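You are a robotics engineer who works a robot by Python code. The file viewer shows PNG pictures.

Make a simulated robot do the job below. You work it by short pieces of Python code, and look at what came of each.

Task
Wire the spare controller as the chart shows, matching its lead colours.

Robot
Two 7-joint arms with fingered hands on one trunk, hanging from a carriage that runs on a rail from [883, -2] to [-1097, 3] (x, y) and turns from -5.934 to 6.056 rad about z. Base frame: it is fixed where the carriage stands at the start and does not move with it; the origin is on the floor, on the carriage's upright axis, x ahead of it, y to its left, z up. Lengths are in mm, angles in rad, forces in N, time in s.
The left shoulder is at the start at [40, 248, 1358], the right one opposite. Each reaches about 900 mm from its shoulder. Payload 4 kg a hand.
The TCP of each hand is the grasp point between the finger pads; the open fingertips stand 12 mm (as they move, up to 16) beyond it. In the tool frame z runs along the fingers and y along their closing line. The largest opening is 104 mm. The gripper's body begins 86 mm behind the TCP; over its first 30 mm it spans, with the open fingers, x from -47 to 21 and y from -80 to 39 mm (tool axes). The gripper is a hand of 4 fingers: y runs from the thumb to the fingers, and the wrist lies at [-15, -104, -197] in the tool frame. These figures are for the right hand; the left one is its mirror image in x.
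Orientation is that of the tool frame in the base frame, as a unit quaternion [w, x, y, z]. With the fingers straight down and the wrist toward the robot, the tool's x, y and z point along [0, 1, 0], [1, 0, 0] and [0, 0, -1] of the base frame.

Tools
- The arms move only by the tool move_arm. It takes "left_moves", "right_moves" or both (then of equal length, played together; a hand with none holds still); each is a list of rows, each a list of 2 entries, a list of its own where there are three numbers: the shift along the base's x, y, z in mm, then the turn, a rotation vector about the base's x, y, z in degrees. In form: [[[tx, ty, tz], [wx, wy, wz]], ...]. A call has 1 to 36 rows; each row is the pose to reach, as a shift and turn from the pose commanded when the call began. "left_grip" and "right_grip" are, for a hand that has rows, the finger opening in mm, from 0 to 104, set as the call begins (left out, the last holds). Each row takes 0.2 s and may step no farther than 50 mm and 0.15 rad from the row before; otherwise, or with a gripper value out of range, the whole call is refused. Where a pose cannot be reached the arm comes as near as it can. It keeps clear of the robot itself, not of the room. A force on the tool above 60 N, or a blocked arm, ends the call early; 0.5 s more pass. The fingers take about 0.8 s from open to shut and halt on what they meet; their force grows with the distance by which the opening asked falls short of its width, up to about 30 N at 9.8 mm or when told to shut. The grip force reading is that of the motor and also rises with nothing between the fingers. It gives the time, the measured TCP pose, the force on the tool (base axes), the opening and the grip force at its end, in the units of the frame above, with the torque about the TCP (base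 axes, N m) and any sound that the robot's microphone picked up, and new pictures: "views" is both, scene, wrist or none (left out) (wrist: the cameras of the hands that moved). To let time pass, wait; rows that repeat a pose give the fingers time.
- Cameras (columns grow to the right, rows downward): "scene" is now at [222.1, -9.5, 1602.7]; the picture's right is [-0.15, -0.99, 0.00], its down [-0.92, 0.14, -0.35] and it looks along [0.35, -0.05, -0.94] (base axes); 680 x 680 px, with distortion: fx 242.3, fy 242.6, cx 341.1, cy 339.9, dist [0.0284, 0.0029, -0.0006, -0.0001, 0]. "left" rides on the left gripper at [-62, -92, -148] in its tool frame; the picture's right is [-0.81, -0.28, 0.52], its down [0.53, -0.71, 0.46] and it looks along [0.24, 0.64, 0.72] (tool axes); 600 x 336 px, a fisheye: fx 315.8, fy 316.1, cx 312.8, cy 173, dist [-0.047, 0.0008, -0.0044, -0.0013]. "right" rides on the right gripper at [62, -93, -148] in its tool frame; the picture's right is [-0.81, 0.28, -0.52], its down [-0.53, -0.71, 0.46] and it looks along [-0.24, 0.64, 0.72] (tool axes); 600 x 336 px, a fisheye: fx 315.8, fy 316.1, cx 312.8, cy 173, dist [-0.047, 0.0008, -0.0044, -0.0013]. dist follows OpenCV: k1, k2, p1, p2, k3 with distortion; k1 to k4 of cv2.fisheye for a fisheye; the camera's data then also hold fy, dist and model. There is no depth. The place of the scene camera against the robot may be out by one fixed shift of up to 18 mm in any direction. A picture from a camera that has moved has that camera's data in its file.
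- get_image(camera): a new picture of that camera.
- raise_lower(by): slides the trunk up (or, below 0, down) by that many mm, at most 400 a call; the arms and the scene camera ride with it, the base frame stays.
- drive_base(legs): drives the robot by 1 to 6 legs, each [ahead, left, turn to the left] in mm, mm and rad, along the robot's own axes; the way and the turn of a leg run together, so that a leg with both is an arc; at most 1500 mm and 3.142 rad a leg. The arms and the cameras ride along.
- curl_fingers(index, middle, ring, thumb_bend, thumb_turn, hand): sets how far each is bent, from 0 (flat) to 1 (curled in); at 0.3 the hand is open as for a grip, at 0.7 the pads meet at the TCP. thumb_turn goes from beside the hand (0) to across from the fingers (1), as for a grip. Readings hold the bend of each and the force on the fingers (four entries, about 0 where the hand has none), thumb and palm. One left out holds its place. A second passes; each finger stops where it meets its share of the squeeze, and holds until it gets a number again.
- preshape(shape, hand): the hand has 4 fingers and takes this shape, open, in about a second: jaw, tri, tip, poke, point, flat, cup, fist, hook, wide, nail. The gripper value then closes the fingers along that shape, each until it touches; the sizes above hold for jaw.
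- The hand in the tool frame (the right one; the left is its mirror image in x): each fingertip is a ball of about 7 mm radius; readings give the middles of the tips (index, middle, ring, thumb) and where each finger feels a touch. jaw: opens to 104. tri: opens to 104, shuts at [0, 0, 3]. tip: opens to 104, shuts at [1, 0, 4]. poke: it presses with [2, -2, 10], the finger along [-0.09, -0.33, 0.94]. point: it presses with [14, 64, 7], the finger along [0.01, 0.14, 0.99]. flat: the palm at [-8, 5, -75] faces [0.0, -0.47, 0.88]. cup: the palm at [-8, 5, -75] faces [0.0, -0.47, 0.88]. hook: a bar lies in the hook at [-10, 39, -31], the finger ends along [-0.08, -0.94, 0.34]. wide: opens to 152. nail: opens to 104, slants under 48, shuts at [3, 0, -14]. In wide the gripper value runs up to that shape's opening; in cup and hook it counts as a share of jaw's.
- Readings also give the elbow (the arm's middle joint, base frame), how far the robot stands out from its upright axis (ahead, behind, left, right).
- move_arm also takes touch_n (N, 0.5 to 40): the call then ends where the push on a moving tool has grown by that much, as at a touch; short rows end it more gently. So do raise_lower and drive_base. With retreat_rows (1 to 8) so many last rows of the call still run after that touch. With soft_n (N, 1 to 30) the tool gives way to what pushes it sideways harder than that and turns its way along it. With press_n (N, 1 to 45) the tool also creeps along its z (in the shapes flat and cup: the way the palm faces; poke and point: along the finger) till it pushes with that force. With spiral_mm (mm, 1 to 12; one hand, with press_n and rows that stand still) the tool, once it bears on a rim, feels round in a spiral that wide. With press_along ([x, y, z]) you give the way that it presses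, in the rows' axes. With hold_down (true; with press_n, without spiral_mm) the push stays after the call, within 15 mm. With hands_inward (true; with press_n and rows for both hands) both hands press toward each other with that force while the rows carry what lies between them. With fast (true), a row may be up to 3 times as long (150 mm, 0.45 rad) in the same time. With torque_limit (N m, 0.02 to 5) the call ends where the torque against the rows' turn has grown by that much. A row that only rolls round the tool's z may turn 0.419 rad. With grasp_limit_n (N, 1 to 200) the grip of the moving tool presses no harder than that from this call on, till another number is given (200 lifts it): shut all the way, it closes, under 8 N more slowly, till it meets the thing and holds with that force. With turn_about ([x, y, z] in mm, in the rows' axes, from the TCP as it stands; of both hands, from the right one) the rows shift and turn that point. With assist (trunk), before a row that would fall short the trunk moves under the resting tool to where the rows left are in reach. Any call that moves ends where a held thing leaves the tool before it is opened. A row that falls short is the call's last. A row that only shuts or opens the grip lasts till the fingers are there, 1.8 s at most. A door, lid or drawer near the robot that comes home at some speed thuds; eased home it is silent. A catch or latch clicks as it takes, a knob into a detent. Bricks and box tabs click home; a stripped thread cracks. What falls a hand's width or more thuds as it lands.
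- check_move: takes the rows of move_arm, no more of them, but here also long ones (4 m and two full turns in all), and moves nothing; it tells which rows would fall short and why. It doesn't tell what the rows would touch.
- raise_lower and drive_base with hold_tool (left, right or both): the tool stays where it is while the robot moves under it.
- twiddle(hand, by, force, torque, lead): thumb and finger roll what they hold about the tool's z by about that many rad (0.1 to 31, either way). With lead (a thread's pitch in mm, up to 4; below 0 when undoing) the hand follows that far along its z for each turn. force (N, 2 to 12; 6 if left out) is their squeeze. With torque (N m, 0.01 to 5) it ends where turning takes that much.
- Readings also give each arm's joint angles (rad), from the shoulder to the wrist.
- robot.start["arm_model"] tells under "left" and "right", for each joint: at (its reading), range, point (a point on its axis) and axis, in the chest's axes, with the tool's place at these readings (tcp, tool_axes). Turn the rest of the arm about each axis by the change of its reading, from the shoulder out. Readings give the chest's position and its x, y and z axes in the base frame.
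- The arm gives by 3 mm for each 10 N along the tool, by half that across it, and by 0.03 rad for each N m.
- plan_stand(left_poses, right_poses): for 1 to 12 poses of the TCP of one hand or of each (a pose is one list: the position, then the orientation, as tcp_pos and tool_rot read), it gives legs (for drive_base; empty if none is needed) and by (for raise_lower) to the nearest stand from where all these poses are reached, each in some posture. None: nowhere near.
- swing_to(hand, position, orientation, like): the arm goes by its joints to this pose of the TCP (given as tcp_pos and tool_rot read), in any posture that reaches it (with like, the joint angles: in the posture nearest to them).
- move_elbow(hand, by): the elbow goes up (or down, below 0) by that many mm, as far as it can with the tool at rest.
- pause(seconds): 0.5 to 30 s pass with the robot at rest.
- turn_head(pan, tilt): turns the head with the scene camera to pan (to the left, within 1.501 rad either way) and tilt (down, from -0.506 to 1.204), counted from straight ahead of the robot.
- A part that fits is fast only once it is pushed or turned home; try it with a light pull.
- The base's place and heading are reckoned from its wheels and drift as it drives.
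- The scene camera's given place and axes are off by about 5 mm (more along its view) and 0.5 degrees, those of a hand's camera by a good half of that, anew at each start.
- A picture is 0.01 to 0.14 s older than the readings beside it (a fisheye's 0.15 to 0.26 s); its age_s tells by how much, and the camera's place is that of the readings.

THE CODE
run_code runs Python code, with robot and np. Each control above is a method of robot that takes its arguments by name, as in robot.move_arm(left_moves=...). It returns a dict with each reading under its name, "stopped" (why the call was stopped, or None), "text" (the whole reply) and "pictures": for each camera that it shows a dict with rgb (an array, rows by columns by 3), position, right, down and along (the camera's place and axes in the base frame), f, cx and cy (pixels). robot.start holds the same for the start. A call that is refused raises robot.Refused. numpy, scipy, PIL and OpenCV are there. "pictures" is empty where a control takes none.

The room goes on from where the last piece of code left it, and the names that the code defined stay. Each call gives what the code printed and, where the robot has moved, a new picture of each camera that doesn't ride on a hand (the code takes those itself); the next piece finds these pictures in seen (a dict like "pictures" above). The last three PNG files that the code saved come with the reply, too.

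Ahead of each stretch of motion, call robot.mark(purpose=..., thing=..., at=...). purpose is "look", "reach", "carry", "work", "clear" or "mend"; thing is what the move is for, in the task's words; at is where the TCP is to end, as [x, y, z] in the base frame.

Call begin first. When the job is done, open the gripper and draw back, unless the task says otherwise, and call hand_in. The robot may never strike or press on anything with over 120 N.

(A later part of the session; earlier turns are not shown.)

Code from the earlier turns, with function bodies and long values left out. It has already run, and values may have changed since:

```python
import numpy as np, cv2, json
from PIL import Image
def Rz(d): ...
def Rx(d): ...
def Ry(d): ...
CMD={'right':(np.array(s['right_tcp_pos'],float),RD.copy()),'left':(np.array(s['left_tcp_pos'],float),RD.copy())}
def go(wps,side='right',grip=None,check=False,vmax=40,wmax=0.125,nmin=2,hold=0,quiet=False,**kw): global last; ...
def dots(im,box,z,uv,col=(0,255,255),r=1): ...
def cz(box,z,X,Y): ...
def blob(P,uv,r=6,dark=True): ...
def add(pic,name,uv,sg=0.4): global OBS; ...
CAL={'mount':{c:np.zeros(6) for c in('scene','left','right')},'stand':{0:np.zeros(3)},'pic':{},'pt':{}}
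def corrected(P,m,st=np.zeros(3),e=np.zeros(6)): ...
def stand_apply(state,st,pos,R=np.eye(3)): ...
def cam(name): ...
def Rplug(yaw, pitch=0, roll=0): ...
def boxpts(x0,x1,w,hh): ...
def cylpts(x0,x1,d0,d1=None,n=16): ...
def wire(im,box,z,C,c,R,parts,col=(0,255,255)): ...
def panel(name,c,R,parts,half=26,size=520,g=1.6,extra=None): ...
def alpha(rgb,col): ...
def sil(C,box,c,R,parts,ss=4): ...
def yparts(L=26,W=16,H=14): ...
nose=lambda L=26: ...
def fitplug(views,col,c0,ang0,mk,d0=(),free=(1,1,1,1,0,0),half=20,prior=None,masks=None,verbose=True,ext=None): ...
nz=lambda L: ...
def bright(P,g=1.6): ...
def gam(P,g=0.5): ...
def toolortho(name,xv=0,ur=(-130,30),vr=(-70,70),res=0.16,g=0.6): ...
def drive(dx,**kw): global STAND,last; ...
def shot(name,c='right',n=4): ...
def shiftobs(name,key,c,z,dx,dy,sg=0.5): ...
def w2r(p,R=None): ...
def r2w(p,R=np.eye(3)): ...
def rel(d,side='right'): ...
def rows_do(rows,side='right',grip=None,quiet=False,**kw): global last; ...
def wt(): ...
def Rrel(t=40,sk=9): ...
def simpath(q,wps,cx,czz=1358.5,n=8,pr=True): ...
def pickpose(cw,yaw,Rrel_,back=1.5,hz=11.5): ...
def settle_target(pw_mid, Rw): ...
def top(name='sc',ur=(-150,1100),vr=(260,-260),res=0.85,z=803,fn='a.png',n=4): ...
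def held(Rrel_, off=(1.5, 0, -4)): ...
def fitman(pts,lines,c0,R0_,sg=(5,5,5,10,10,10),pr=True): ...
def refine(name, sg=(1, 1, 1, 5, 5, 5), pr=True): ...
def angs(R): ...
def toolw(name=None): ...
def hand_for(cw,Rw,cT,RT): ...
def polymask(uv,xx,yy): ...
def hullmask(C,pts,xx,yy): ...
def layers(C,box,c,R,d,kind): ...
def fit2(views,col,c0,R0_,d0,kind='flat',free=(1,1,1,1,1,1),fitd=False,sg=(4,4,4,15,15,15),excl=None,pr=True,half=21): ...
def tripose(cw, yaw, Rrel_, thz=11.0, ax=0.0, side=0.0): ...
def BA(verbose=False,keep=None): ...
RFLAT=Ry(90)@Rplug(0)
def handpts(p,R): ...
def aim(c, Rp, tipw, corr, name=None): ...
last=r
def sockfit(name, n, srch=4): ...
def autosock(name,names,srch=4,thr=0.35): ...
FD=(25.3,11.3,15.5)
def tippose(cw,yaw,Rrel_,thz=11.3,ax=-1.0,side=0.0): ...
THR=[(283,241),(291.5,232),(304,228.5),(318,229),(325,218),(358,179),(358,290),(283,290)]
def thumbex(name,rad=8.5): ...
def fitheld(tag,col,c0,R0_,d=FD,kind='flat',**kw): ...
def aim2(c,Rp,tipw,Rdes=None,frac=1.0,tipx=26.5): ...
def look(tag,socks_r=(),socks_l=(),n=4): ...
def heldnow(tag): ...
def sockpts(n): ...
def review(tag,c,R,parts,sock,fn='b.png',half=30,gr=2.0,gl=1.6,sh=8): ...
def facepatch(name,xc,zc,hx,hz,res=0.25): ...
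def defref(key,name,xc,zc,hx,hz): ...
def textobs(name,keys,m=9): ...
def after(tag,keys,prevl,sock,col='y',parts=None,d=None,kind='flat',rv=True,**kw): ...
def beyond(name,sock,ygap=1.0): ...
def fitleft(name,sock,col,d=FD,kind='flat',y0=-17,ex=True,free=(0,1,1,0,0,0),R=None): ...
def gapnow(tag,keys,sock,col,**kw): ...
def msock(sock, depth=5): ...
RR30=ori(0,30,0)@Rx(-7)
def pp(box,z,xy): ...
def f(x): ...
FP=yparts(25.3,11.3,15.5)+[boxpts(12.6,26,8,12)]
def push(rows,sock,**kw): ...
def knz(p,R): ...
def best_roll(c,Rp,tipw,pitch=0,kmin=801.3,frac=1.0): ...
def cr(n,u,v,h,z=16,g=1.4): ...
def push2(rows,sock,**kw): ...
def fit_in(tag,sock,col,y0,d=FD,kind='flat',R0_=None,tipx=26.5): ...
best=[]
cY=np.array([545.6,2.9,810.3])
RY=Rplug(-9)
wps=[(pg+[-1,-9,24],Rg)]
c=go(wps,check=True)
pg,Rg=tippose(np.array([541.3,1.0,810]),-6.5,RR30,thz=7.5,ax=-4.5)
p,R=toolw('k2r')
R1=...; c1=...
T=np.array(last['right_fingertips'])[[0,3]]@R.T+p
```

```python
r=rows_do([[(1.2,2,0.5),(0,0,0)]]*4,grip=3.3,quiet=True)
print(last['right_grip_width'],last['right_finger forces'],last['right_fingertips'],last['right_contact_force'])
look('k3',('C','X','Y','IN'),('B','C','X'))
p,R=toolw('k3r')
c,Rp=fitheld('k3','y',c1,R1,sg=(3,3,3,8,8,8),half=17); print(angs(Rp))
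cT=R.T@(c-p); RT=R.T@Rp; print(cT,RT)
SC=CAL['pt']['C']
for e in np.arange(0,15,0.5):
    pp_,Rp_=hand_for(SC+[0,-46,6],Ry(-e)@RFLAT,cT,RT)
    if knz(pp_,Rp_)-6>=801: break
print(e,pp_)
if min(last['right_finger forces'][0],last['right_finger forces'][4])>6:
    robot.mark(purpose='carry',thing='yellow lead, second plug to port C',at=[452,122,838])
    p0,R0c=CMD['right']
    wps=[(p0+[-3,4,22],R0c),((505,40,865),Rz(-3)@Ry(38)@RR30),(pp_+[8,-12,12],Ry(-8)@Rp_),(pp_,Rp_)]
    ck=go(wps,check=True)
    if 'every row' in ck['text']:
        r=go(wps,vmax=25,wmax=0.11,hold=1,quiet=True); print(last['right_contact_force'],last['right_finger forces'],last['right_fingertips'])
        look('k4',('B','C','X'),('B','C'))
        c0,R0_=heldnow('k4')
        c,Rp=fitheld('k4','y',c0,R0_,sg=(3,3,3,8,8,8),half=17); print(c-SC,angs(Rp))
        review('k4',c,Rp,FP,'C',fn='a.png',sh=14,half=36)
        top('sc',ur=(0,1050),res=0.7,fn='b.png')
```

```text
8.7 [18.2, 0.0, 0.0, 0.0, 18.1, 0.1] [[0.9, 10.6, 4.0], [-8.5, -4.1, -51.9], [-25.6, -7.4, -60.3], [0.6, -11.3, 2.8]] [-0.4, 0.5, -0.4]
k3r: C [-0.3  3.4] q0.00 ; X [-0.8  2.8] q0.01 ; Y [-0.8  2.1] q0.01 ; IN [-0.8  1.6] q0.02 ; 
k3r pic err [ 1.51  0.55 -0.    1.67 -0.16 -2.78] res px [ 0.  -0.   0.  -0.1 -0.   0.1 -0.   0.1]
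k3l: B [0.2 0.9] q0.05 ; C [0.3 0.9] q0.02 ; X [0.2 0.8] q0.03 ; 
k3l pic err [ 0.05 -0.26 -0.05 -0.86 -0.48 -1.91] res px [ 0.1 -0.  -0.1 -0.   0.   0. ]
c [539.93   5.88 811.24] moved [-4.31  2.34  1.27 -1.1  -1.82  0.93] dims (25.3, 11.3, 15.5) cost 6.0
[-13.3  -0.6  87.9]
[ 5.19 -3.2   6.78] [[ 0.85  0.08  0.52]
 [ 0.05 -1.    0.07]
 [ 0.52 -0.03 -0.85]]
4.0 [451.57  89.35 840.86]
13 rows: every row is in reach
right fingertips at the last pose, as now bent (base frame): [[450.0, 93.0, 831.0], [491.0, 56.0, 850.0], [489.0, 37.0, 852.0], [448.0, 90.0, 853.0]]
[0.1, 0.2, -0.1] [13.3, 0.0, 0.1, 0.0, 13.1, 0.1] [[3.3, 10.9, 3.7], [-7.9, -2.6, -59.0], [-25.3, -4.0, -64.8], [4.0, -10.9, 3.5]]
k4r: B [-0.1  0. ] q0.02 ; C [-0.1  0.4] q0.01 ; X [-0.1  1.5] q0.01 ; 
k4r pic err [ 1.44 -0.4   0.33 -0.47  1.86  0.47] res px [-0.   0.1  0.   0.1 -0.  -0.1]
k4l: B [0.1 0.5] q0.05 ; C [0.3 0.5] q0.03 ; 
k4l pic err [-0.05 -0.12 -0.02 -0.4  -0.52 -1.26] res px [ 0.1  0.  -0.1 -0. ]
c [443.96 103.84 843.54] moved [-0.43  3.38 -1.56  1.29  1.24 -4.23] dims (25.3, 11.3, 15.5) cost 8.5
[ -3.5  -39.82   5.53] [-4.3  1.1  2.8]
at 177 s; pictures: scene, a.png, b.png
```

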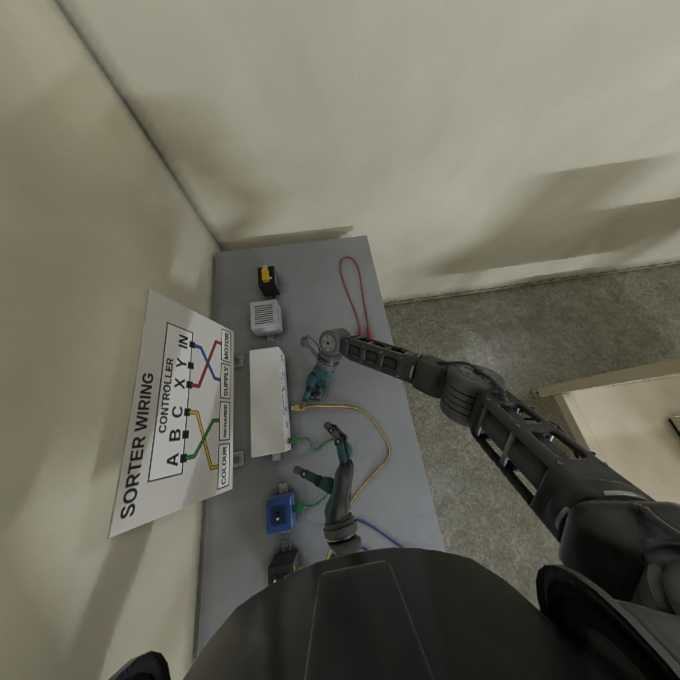

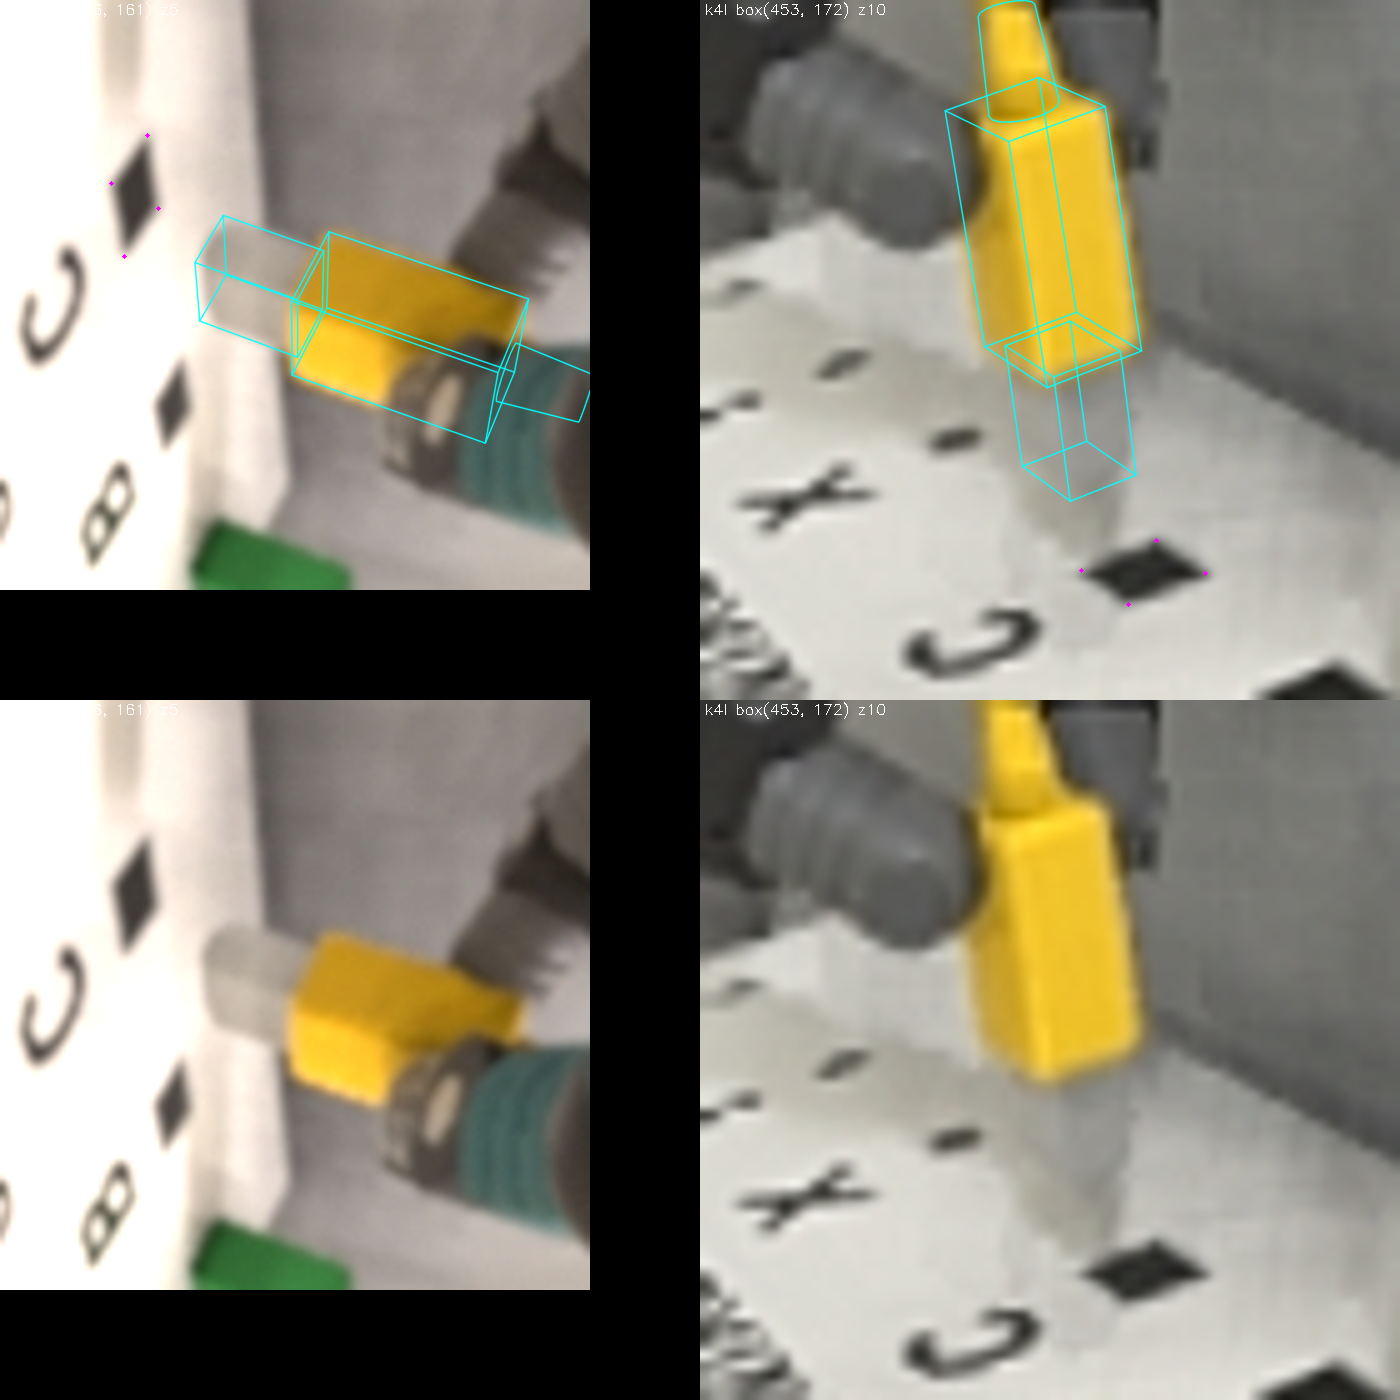

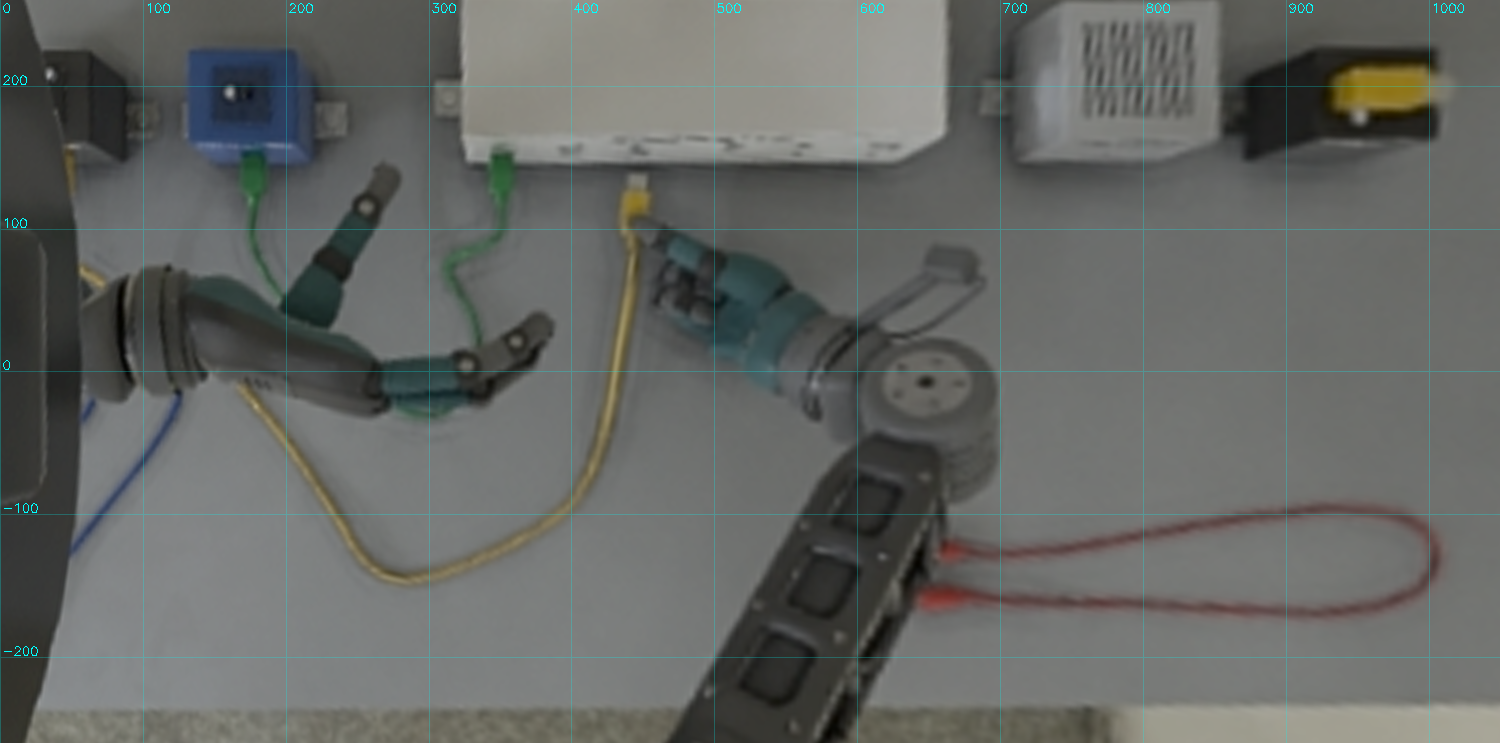

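```python
for s_ in'rl':
    defref('Ck'+s_,'k4'+s_,447,859,11,10); defref('Bk'+s_,'k4'+s_,402,859,11,10)
c,Rp,dY=fit2(['k4r','k4l'],'y',c,Rp,FD,'flat',fitd=True,sg=(3,3,3,8,8,8),half=19,excl={'k4r':[THR],'k4l':[thumbex('k4l')]}); print(c-SC,angs(Rp))
c,Rp=fitheld('k4','y',c,Rp,d=(26,12,16),sg=(3,3,3,8,8,8),half=19); print(c-SC,angs(Rp))
p,R=toolw('k4r'); cT=R.T@(c-p); RT=R.T@Rp; print(cT)
t=best_roll(c,Rp,SC+[-0.4,-2.8,0.6],pitch=0,kmin=801.0,frac=0.9)
r=go([t],vmax=6,wmax=0.05,hold=1,quiet=True); print(last['right_tcp_pos'],last['right_contact_force'],last['right_finger forces'],last['right_fingertips'])
look('k5',('B',),('B',)); textobs('k5l',['Ckl','Bkl']); refine('k5l'); textobs('k5r',['Ckr','Bkr']); refine('k5r')
c0,R0_=heldnow('k5')
c,Rp=fitheld('k5','y',c0,R0_,d=(26,12,16),sg=(2,2,2,5,5,5),half=19); print('tip',c+Rp[:,0]*26.5-SC,angs(Rp))
FP2=yparts(26,12,16)+[boxpts(13,26.5,8,12)]
review('k5',c,Rp,FP2,'C',fn='a.png',sh=16,half=22,gr=1.5,gl=1.4)
```

```text
c [444.09 104.16 843.43] moved [ 0.14  0.32 -0.11  0.31  1.84  0.97] dims [24.52 12.01 13.77] cost 7.8
[ -3.36 -39.5    5.43] [-3.4  1.3  1. ]
c [444.41 103.13 844.07] moved [ 0.32 -1.03  0.64 -2.5  -6.11 -0.22] dims (26, 12, 16) cost 10.7
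[ -3.04 -40.53   6.07] [-3.6 -0.8  7.2]
[ 7.36 -2.05  8.25]
roll left 7.0 knuckle 800.7
[455.5, 101.9, 835.7] [-0.1, 0.5, -0.1] [13.2, 0.1, 0.1, 0.0, 13.2, 0.1] [[3.3, 10.9, 3.7], [-7.9, -2.6, -59.0], [-25.3, -4.0, -64.8], [4.0, -10.9, 3.5]]
k5r: B [-0.2 -0.3] q0.02 ; 
k5r pic err [-0.06 -0.09  0.05 -0.17  0.39  0.53] res px [0. 0.]
k5l: B [0.2 0.9] q0.05 ; 
k5l pic err [ 0.11 -0.24 -0.02 -0.73 -0.15 -1.86] res px [-0. -0.]
k5l Ckl [ 0.  0. -0.] ncc 0.98 ; k5l Bkl [ 0.  0. -0.] ncc 0.99 ; 
k5l pic err [ 0.11 -0.24 -0.02 -0.73 -0.15 -1.86] res px [-0. -0.  0.  0. -0. -0.]
k5r Ckr [0.75 0.   0.25] ncc 0.97 ; k5r Bkr [0.25 0.   0.25] ncc 0.97 ; 
k5r pic err [-0.82 -0.33  0.01  0.5  -1.1  -0.78] res px [-0.1 -0.   0.1  0.2  0.  -0.1]
c [447.68 113.41 838.01] moved [-0.25  0.16 -0.24  0.18  1.01 -0.89] dims (26, 12, 16) cost 12.4
tip [ 0.65 -3.75  0.05] [-0.9  0.1  5.9]
at 178 s; pictures: scene, a.png
```

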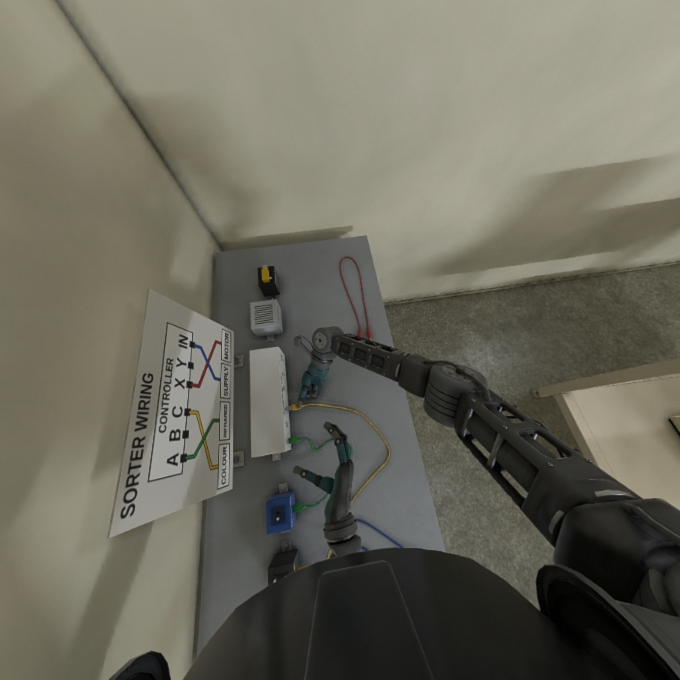

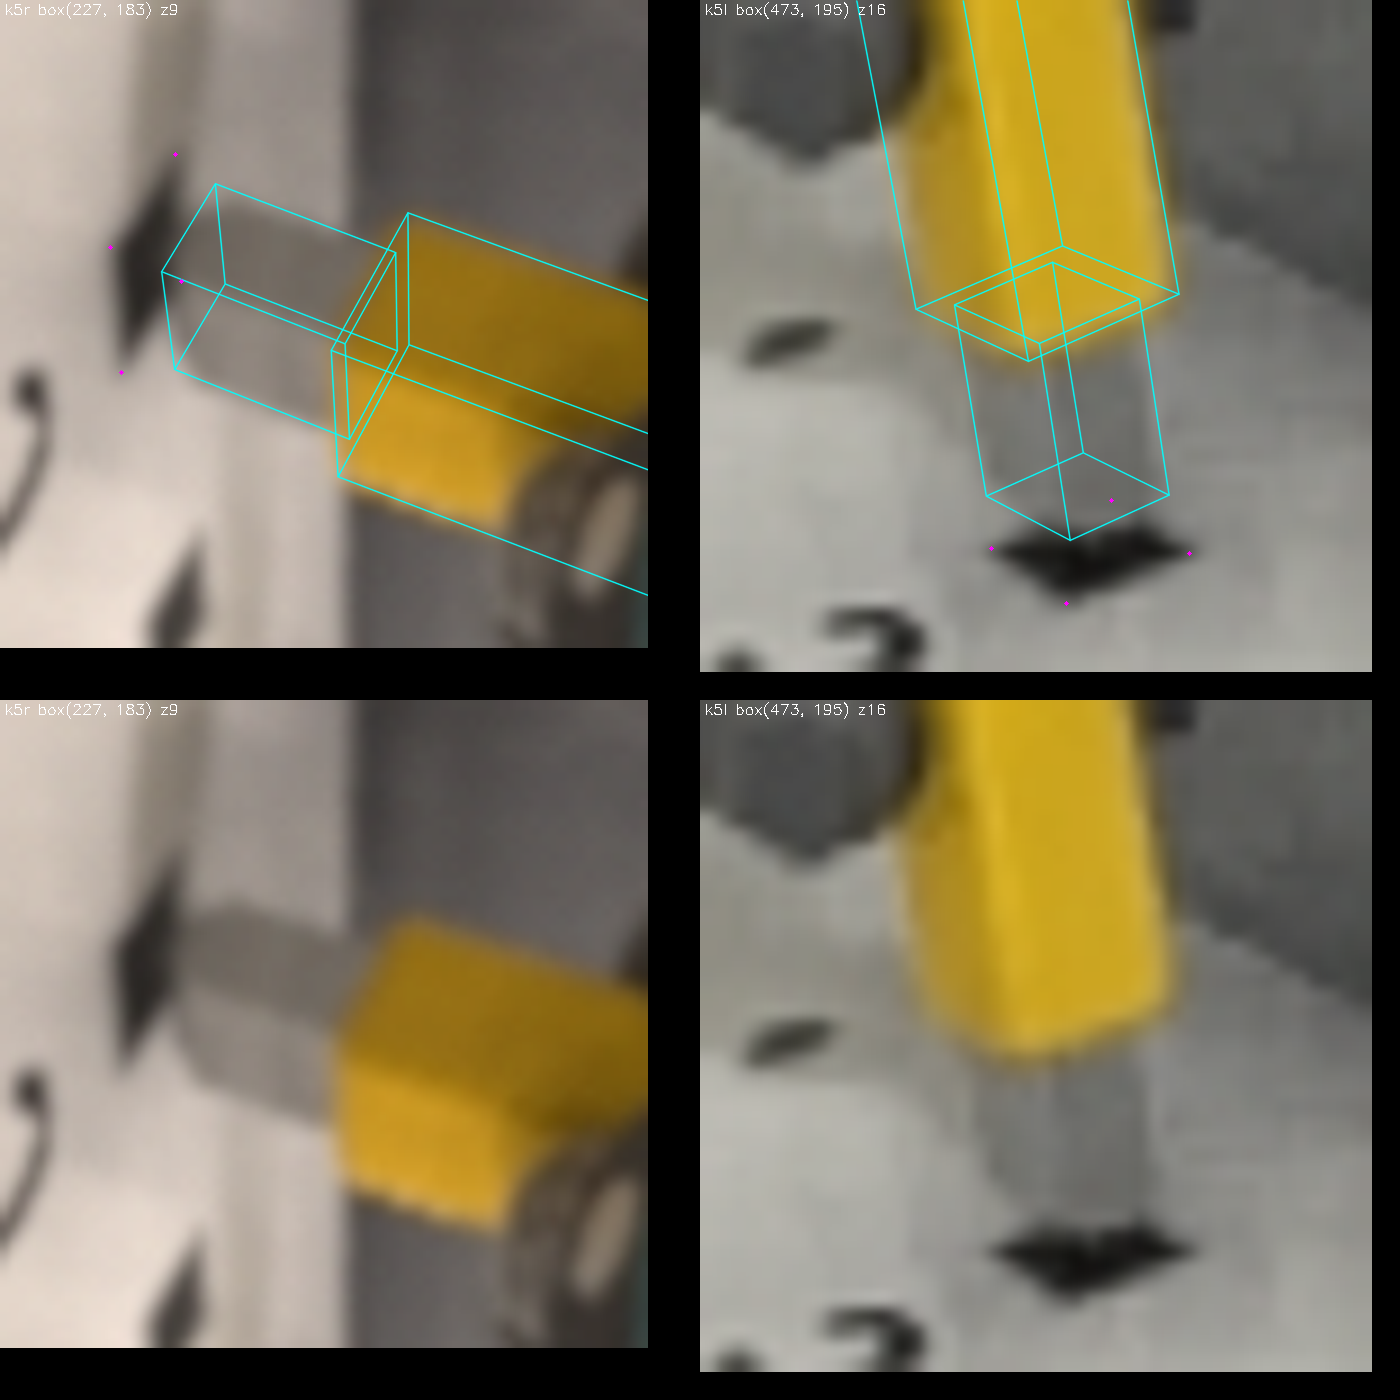

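```python
robot.mark(purpose='work',thing='yellow lead, push plug into port C',at=[455,118,837])
Rp_est=Ry(1.2)@Rp
t=aim2(c+[-0.2,0,0.35],Rp_est,SC+[-0.1,-1.8,0.3],Rx(-3)@Ry(-1.3)@RFLAT,1.0); print('knuckle',knz(*t)+last['right_tcp_pos'][2]-CMD['right'][0][2])
r=go([t],vmax=2,wmax=0.04,hold=1,quiet=True); print(last['right_tcp_pos'],last['right_contact_force'],last['right_finger forces'],last['right_fingertips'])
look('k6',('B',),('B',)); textobs('k6l',['Ckl','Bkl']); refine('k6l',pr=False); textobs('k6r',['Ckr','Bkr']); refine('k6r',pr=False)
c0,R0_=heldnow('k6')
c,Rp=fitheld('k6','y',c0,R0_,d=(26,12,16),sg=(2,2,2,5,5,5),half=19); print('tip',c+Rp[:,0]*26.5-SC,angs(Rp))
review('k6',c,Rp,FP2,'C',fn='a.png',sh=19,half=18,gr=1.5,gl=1.4)
```

```text
knuckle 800.7239095691391
[455.0, 103.1, 838.3] [0.7, -0.2, -0.3] [13.3, 0.0, 0.0, 0.1, 13.3, 0.0] [[3.3, 10.9, 3.7], [-7.9, -2.6, -59.0], [-25.3, -4.0, -64.8], [4.0, -10.9, 3.5]]
k6r: B [0.6 1.8] q0.02 ; 
k6r pic err [ 0.28  0.34 -0.36  0.37 -2.62 -2.15] res px [-0. -0.]
k6l: B [0.3 0.7] q0.05 ; 
k6l pic err [ 0.11 -0.2   0.03 -0.43 -0.52 -1.58] res px [-0. -0.]
k6l Ckl [ 0.  0. -0.] ncc 0.98 ; k6l Bkl [ 0.  0. -0.] ncc 1.00 ; 
k6r Ckr [ 0.25  0.   -0.25] ncc 0.95 ; k6r Bkr [ 1.25  0.   -0.  ] ncc 0.93 ; 
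c [448.01 115.67 839.58] moved [ 0.1   0.11 -0.07 -0.27 -0.63 -0.66] dims (26, 12, 16) cost 12.8
tip [ 0.63 -1.54 -0.03] [-0.2 -3.5  4.2]
at 179 s; pictures: scene, a.png
```

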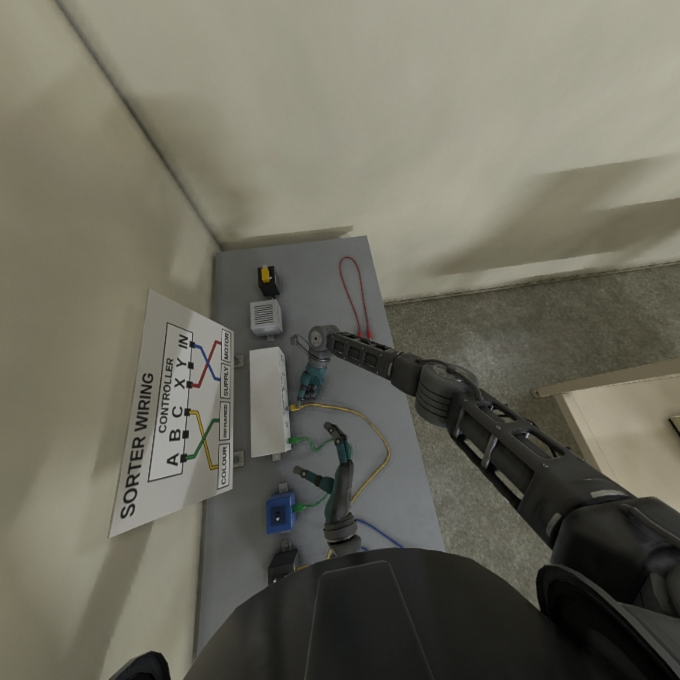

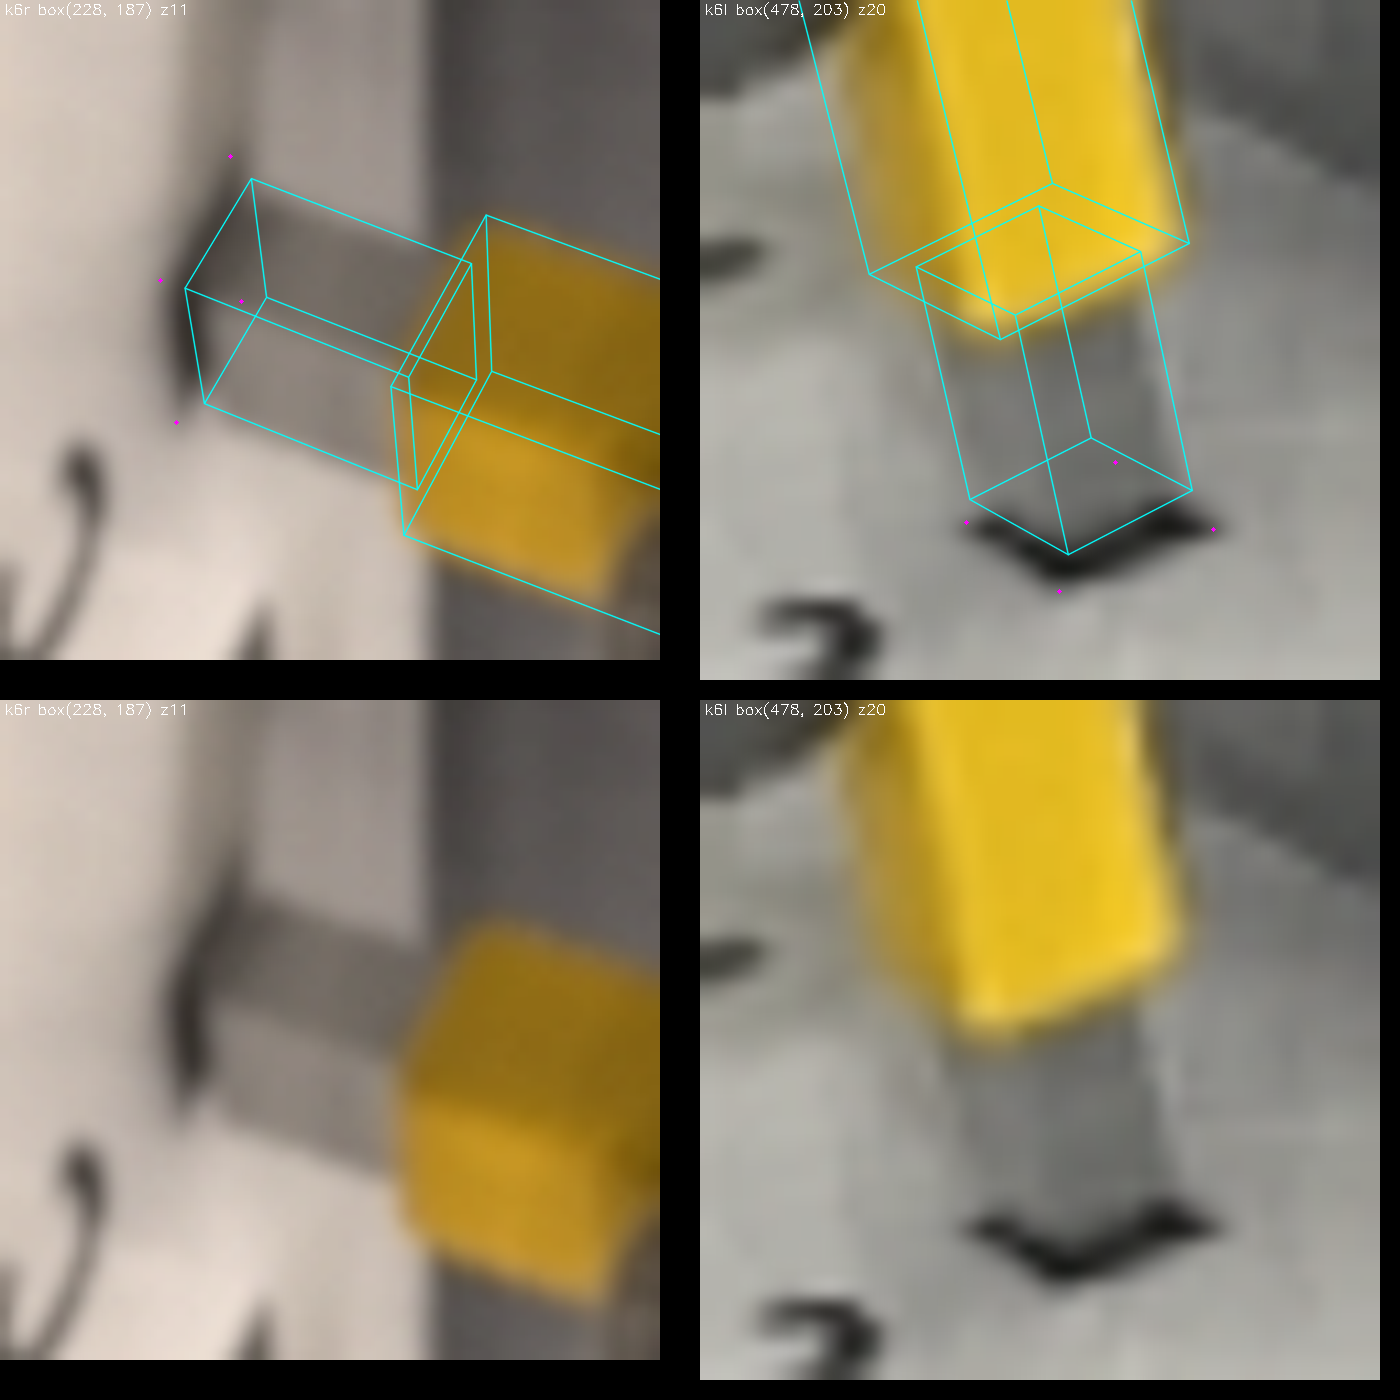

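```python
push2([(-0.3,1,-0.1,0,0,0),(-0.4,2.5,-0.2,0,0,0),(-0.5,4,-0.4,0,0,0),(-0.6,5.5,-0.9,0,-0.5,0),(-0.7,7,-1.4,0,-1.1,0),(-0.8,8.5,-1.7,0,-1.5,0),(-0.9,10,-1.7,0,-1.5,0)],'C',touch_n=3)
look('k7',('B',),('B',)); textobs('k7l',['Ckl','Bkl']); refine('k7l',pr=False); textobs('k7r',['Ckr','Bkr']); refine('k7r',pr=False)
c0,_=heldnow('k7')
c,Rp=fit_in('k7','C','y',c0[1]-SC[1],d=(26,12,16))
review('k7',c,Rp,FP2,'C',fn='a.png',sh=10,half=24,gr=1.5,gl=1.4)
```

```text
stopped True | heard None | tcp [454.1, 108.3, 836.2] cmd [454.1 108.3 836.2] F [0.4, -0.9, 0.1] None fing [13.8, 0.1, 0.0, 0.0, 13.6, 0.0] [3.3, 10.9, 3.7] [3.2, -10.2, 2.9]
F on plug [-0.4  0.9 -0.1] M about nose [-14.  31. -11.]
k7r: B [1.6 1.5] q0.02 ; 
k7r pic err [ 0.24  0.58 -0.17  1.26 -1.5  -3.24] res px [-0. -0.]
k7l: B [0.1 0.6] q0.04 ; 
k7l pic err [ 0.08 -0.16 -0.01 -0.49 -0.12 -1.27] res px [-0. -0.]
k7l Ckl [ 0.  0. -0.] ncc 0.98 ; k7l Bkl [ 0.  0. -0.] ncc 0.99 ; 
k7r Ckr [0.5  0.   0.25] ncc 0.96 ; k7r Bkr [0.75 0.   0.25] ncc 0.95 ; 
k7 centre [  0.02 -23.38  -0.21] axis at mouth [-0.25 -0.57] yaw,pitch,roll [ 0.7 -0.9  6.7] gap 10.0
at 181 s; pictures: scene, a.png
```

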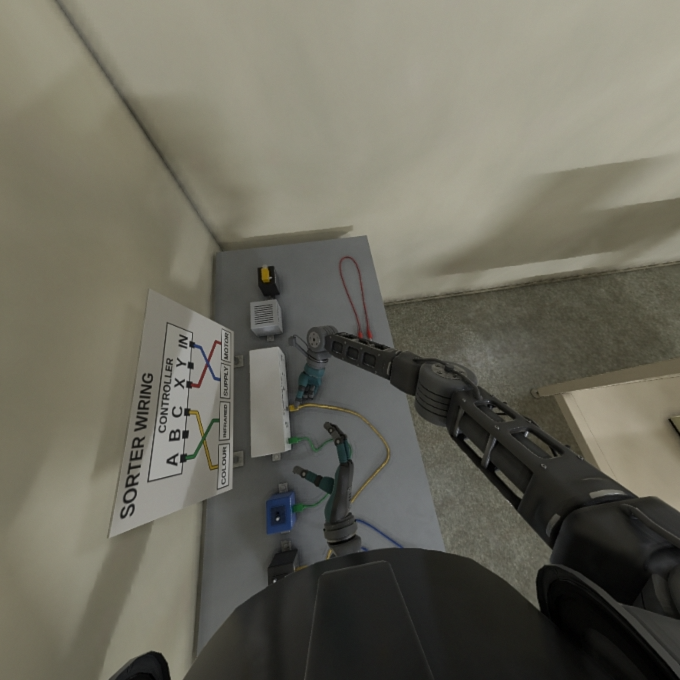

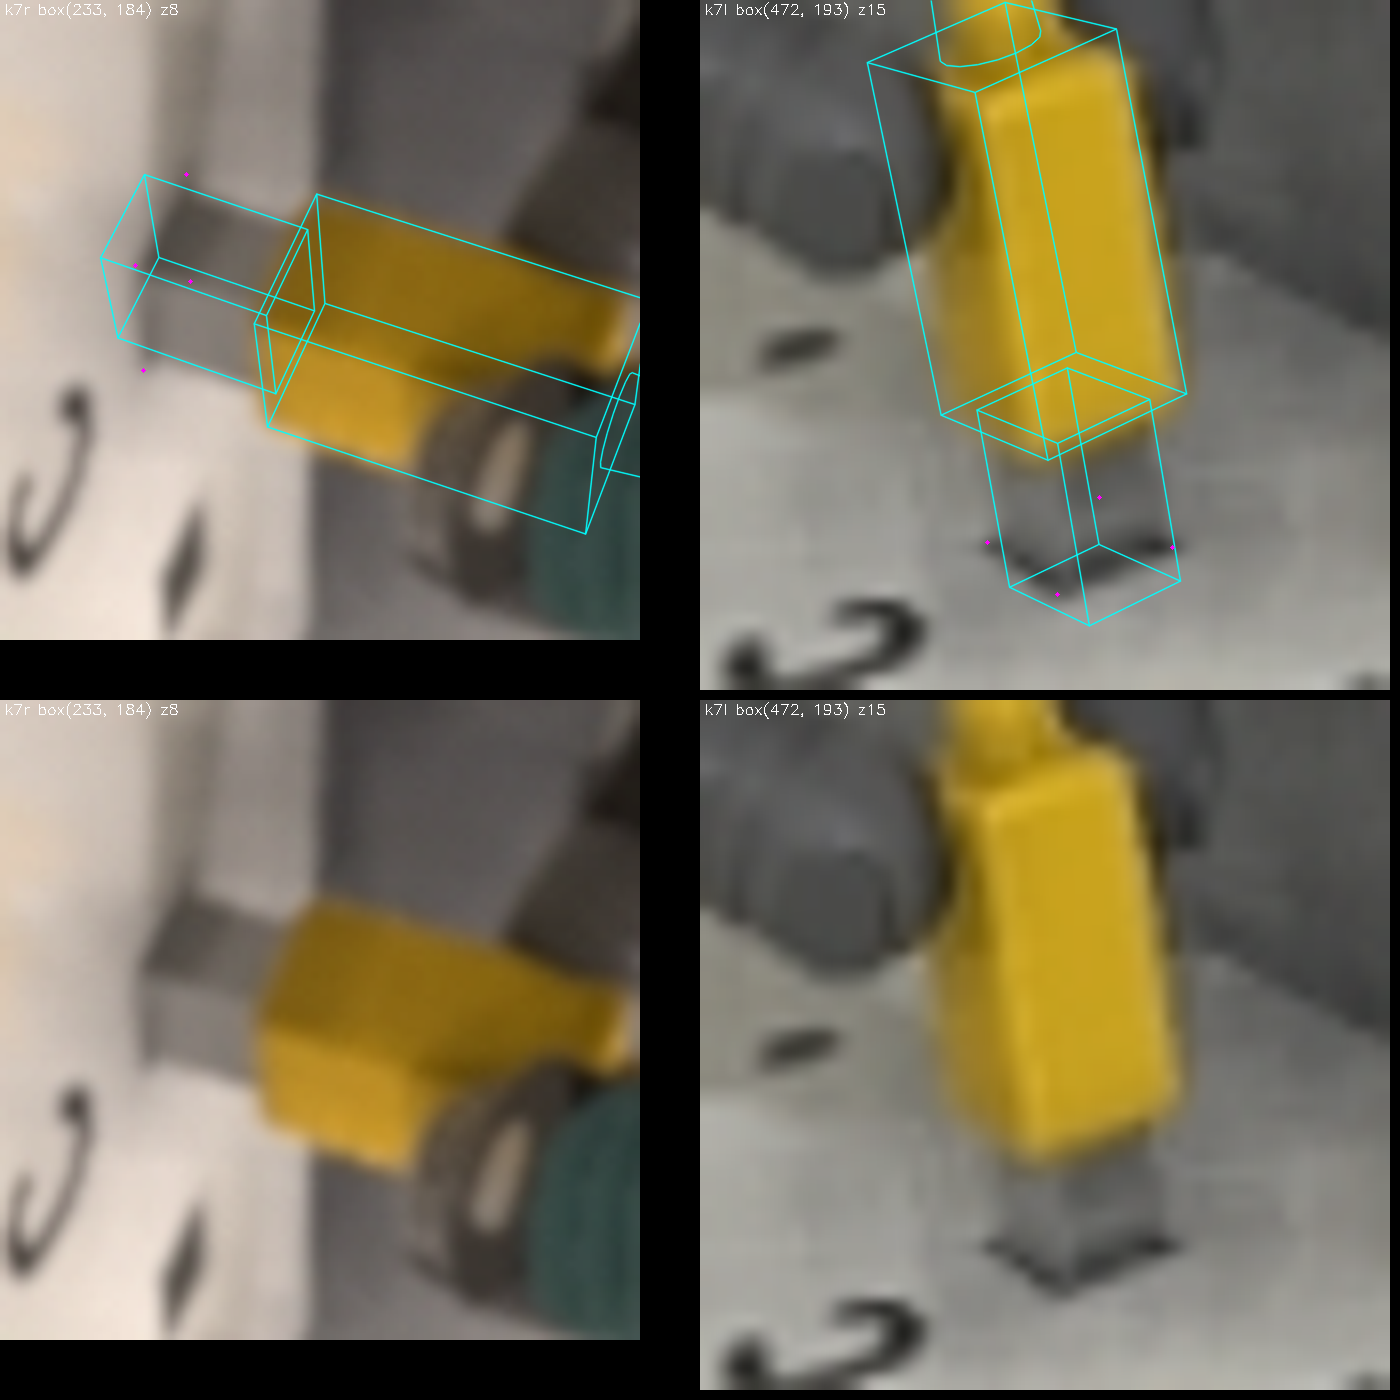

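```python
push([(-0.2,1,0),(-0.4,2.5,0.1),(-0.5,4.5,0.3),(-0.6,6.5,0.7),(-0.6,6.5,0.7),(-0.6,6.5,0.7)],'C',grip=0.15)
look('k8',('B',),('B',)); textobs('k8l',['Ckl','Bkl']); refine('k8l',pr=False); textobs('k8r',['Ckr','Bkr']); refine('k8r',pr=False)
c,Rp=fit_in('k8','C','y',-19)
Image.fromarray(np.hstack([panel('k8r',SC+[0,-14,0],Rp,None,half=25,size=700,g=1.5),panel('k8l',SC+[0,-14,0],Rp,None,half=25,size=700,g=1.4)])).save('a.png')
```

```text
stopped None | heard None | tcp [455.1, 111.2, 835.1] cmd [453.5 114.8 836.9] F [0.9, -5.1, 1.1] [1.36, -4.98, 0.74] fing [28.1, 0.0, 0.0, 0.0, 28.9, 0.0] [0.4, 11.2, 4.9] [1.5, -10.1, 2.1]
F on plug [-1.36  4.98 -0.74] M about nose [  2.  29. -35.]
k8r: B [ 0.4 -0.2] q0.02 ; 
k8r pic err [-0.03  0.08  0.09  0.33  0.5  -0.39] res px [-0.  0.]
k8l: B [0.7 0.1] q0.05 ; 
k8l pic err [ 0.11 -0.07  0.17  0.35 -1.37 -0.78] res px [-0. -0.]
k8l Ckl [ 0.25  0.   -0.25] ncc 0.97 ; k8l Bkl [ 0.  0. -0.] ncc 0.98 ; 
k8r Ckr [1.25 0.   0.5 ] ncc 0.92 ; k8r Bkr [1.25 0.   0.25] ncc 0.90 ; 
k8 centre [ -0.1  -22.09  -0.59] axis at mouth [-0.73 -0.9 ] yaw,pitch,roll [ 1.6 -0.8  2.4] gap 9.1
at 183 s; pictures: scene, a.png
```

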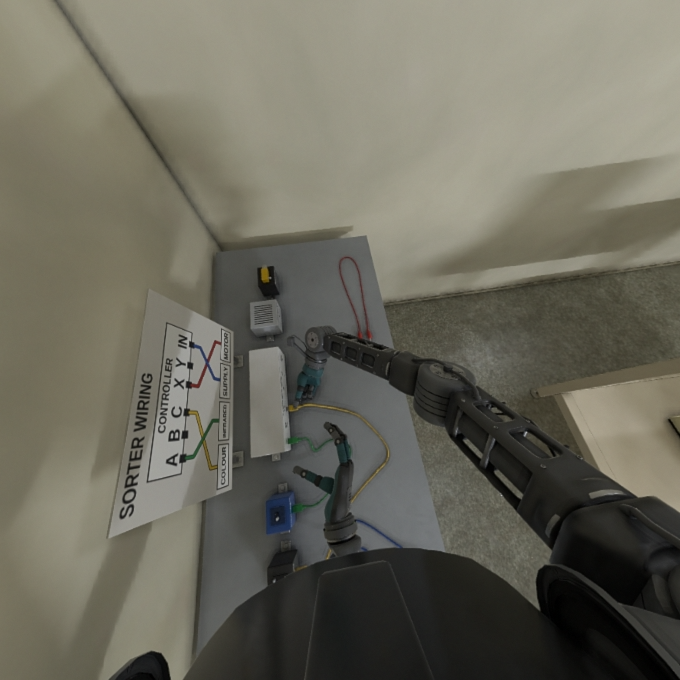

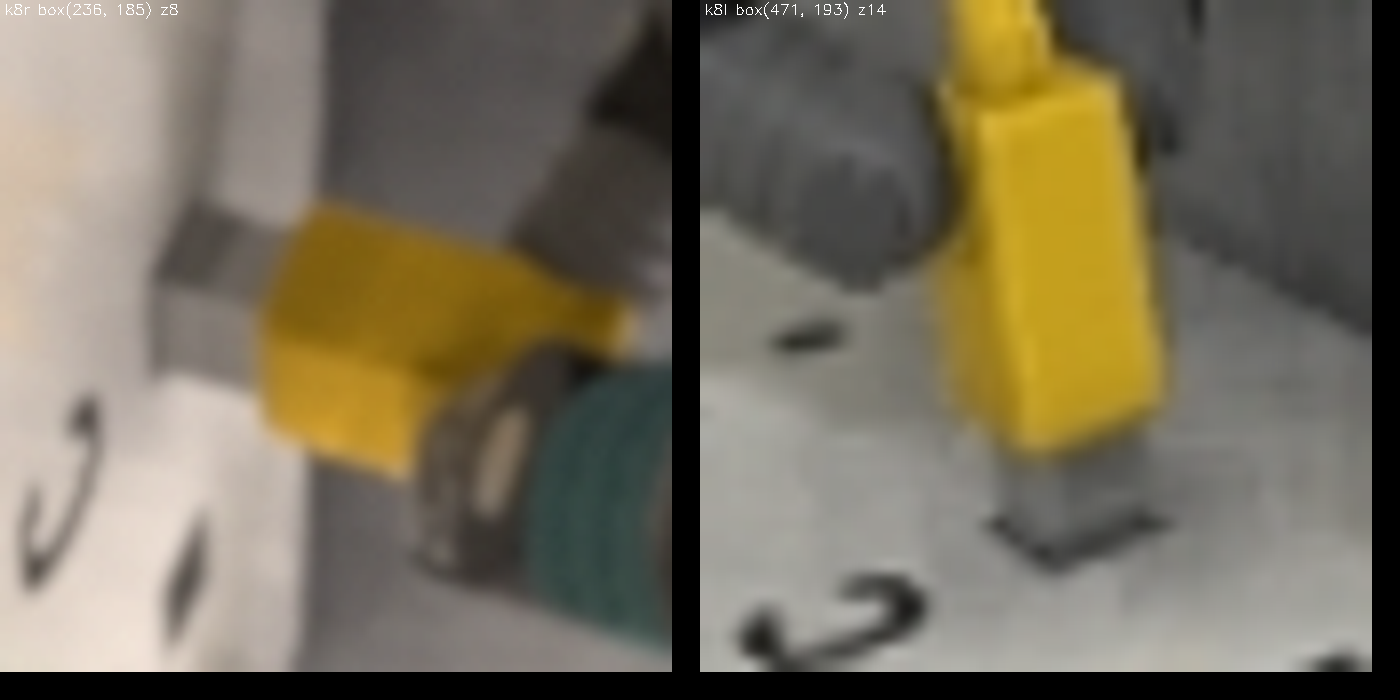

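```python
push2([(0.6,0.3,0.8,0,0.6,0),(0.9,1.5,1.4,0,1.2,0),(0.9,3.5,1.9,0,1.2,0),(0.9,5,2.2,0,1.2,0),(0.9,5,2.2,0,1.2,0),(0.9,5,2.2,0,1.2,0)],'C')
look('k9',('B',),('B',)); textobs('k9l',['Ckl','Bkl']); refine('k9l',pr=False); textobs('k9r',['Ckr','Bkr']); refine('k9r',pr=False)
c,Rp=fit_in('k9','C','y',-19)
Image.fromarray(np.hstack([panel('k9r',SC+[0,-14,0],Rp,None,half=25,size=700,g=1.5),panel('k9l',SC+[0,-14,0],Rp,None,half=25,size=700,g=1.4)])).save('a.png')
```

```text
stopped False | heard None | tcp [456.1, 115.4, 837.9] cmd [454.4 119.8 839.1] F [0.5, -6.5, -1.4] [1.38, -7.78, -0.79] fing [28.8, 0.1, 0.0, 0.1, 27.9, 0.0] [0.4, 11.2, 4.9] [1.5, -10.1, 2.1]
F on plug [-1.38  7.78  0.79] M about nose [ 25. -16.   7.]
k9r: B [-0.3  1.4] q0.02 ; 
k9r pic err [ 0.21  0.04 -0.39 -0.31 -2.55 -0.45] res px [ 0. -0.]
k9l: B [0.7 0. ] q0.05 ; 
k9l pic err [ 0.11 -0.05  0.19  0.45 -1.47 -0.65] res px [-0. -0.]
k9l Ckl [ 0.25  0.   -0.25] ncc 0.95 ; k9l Bkl [ 0.  0. -0.] ncc 0.99 ; 
k9r Ckr [1.25 0.   0.5 ] ncc 0.91 ; k9r Bkr [1.75 0.   0.5 ] ncc 0.90 ; 
k9 centre [  0.57 -18.87   0.3 ] axis at mouth [-0.63 -0.57] yaw,pitch,roll [ 3.6 -2.6  2.6] gap 5.9
at 184 s; pictures: scene, a.png
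```

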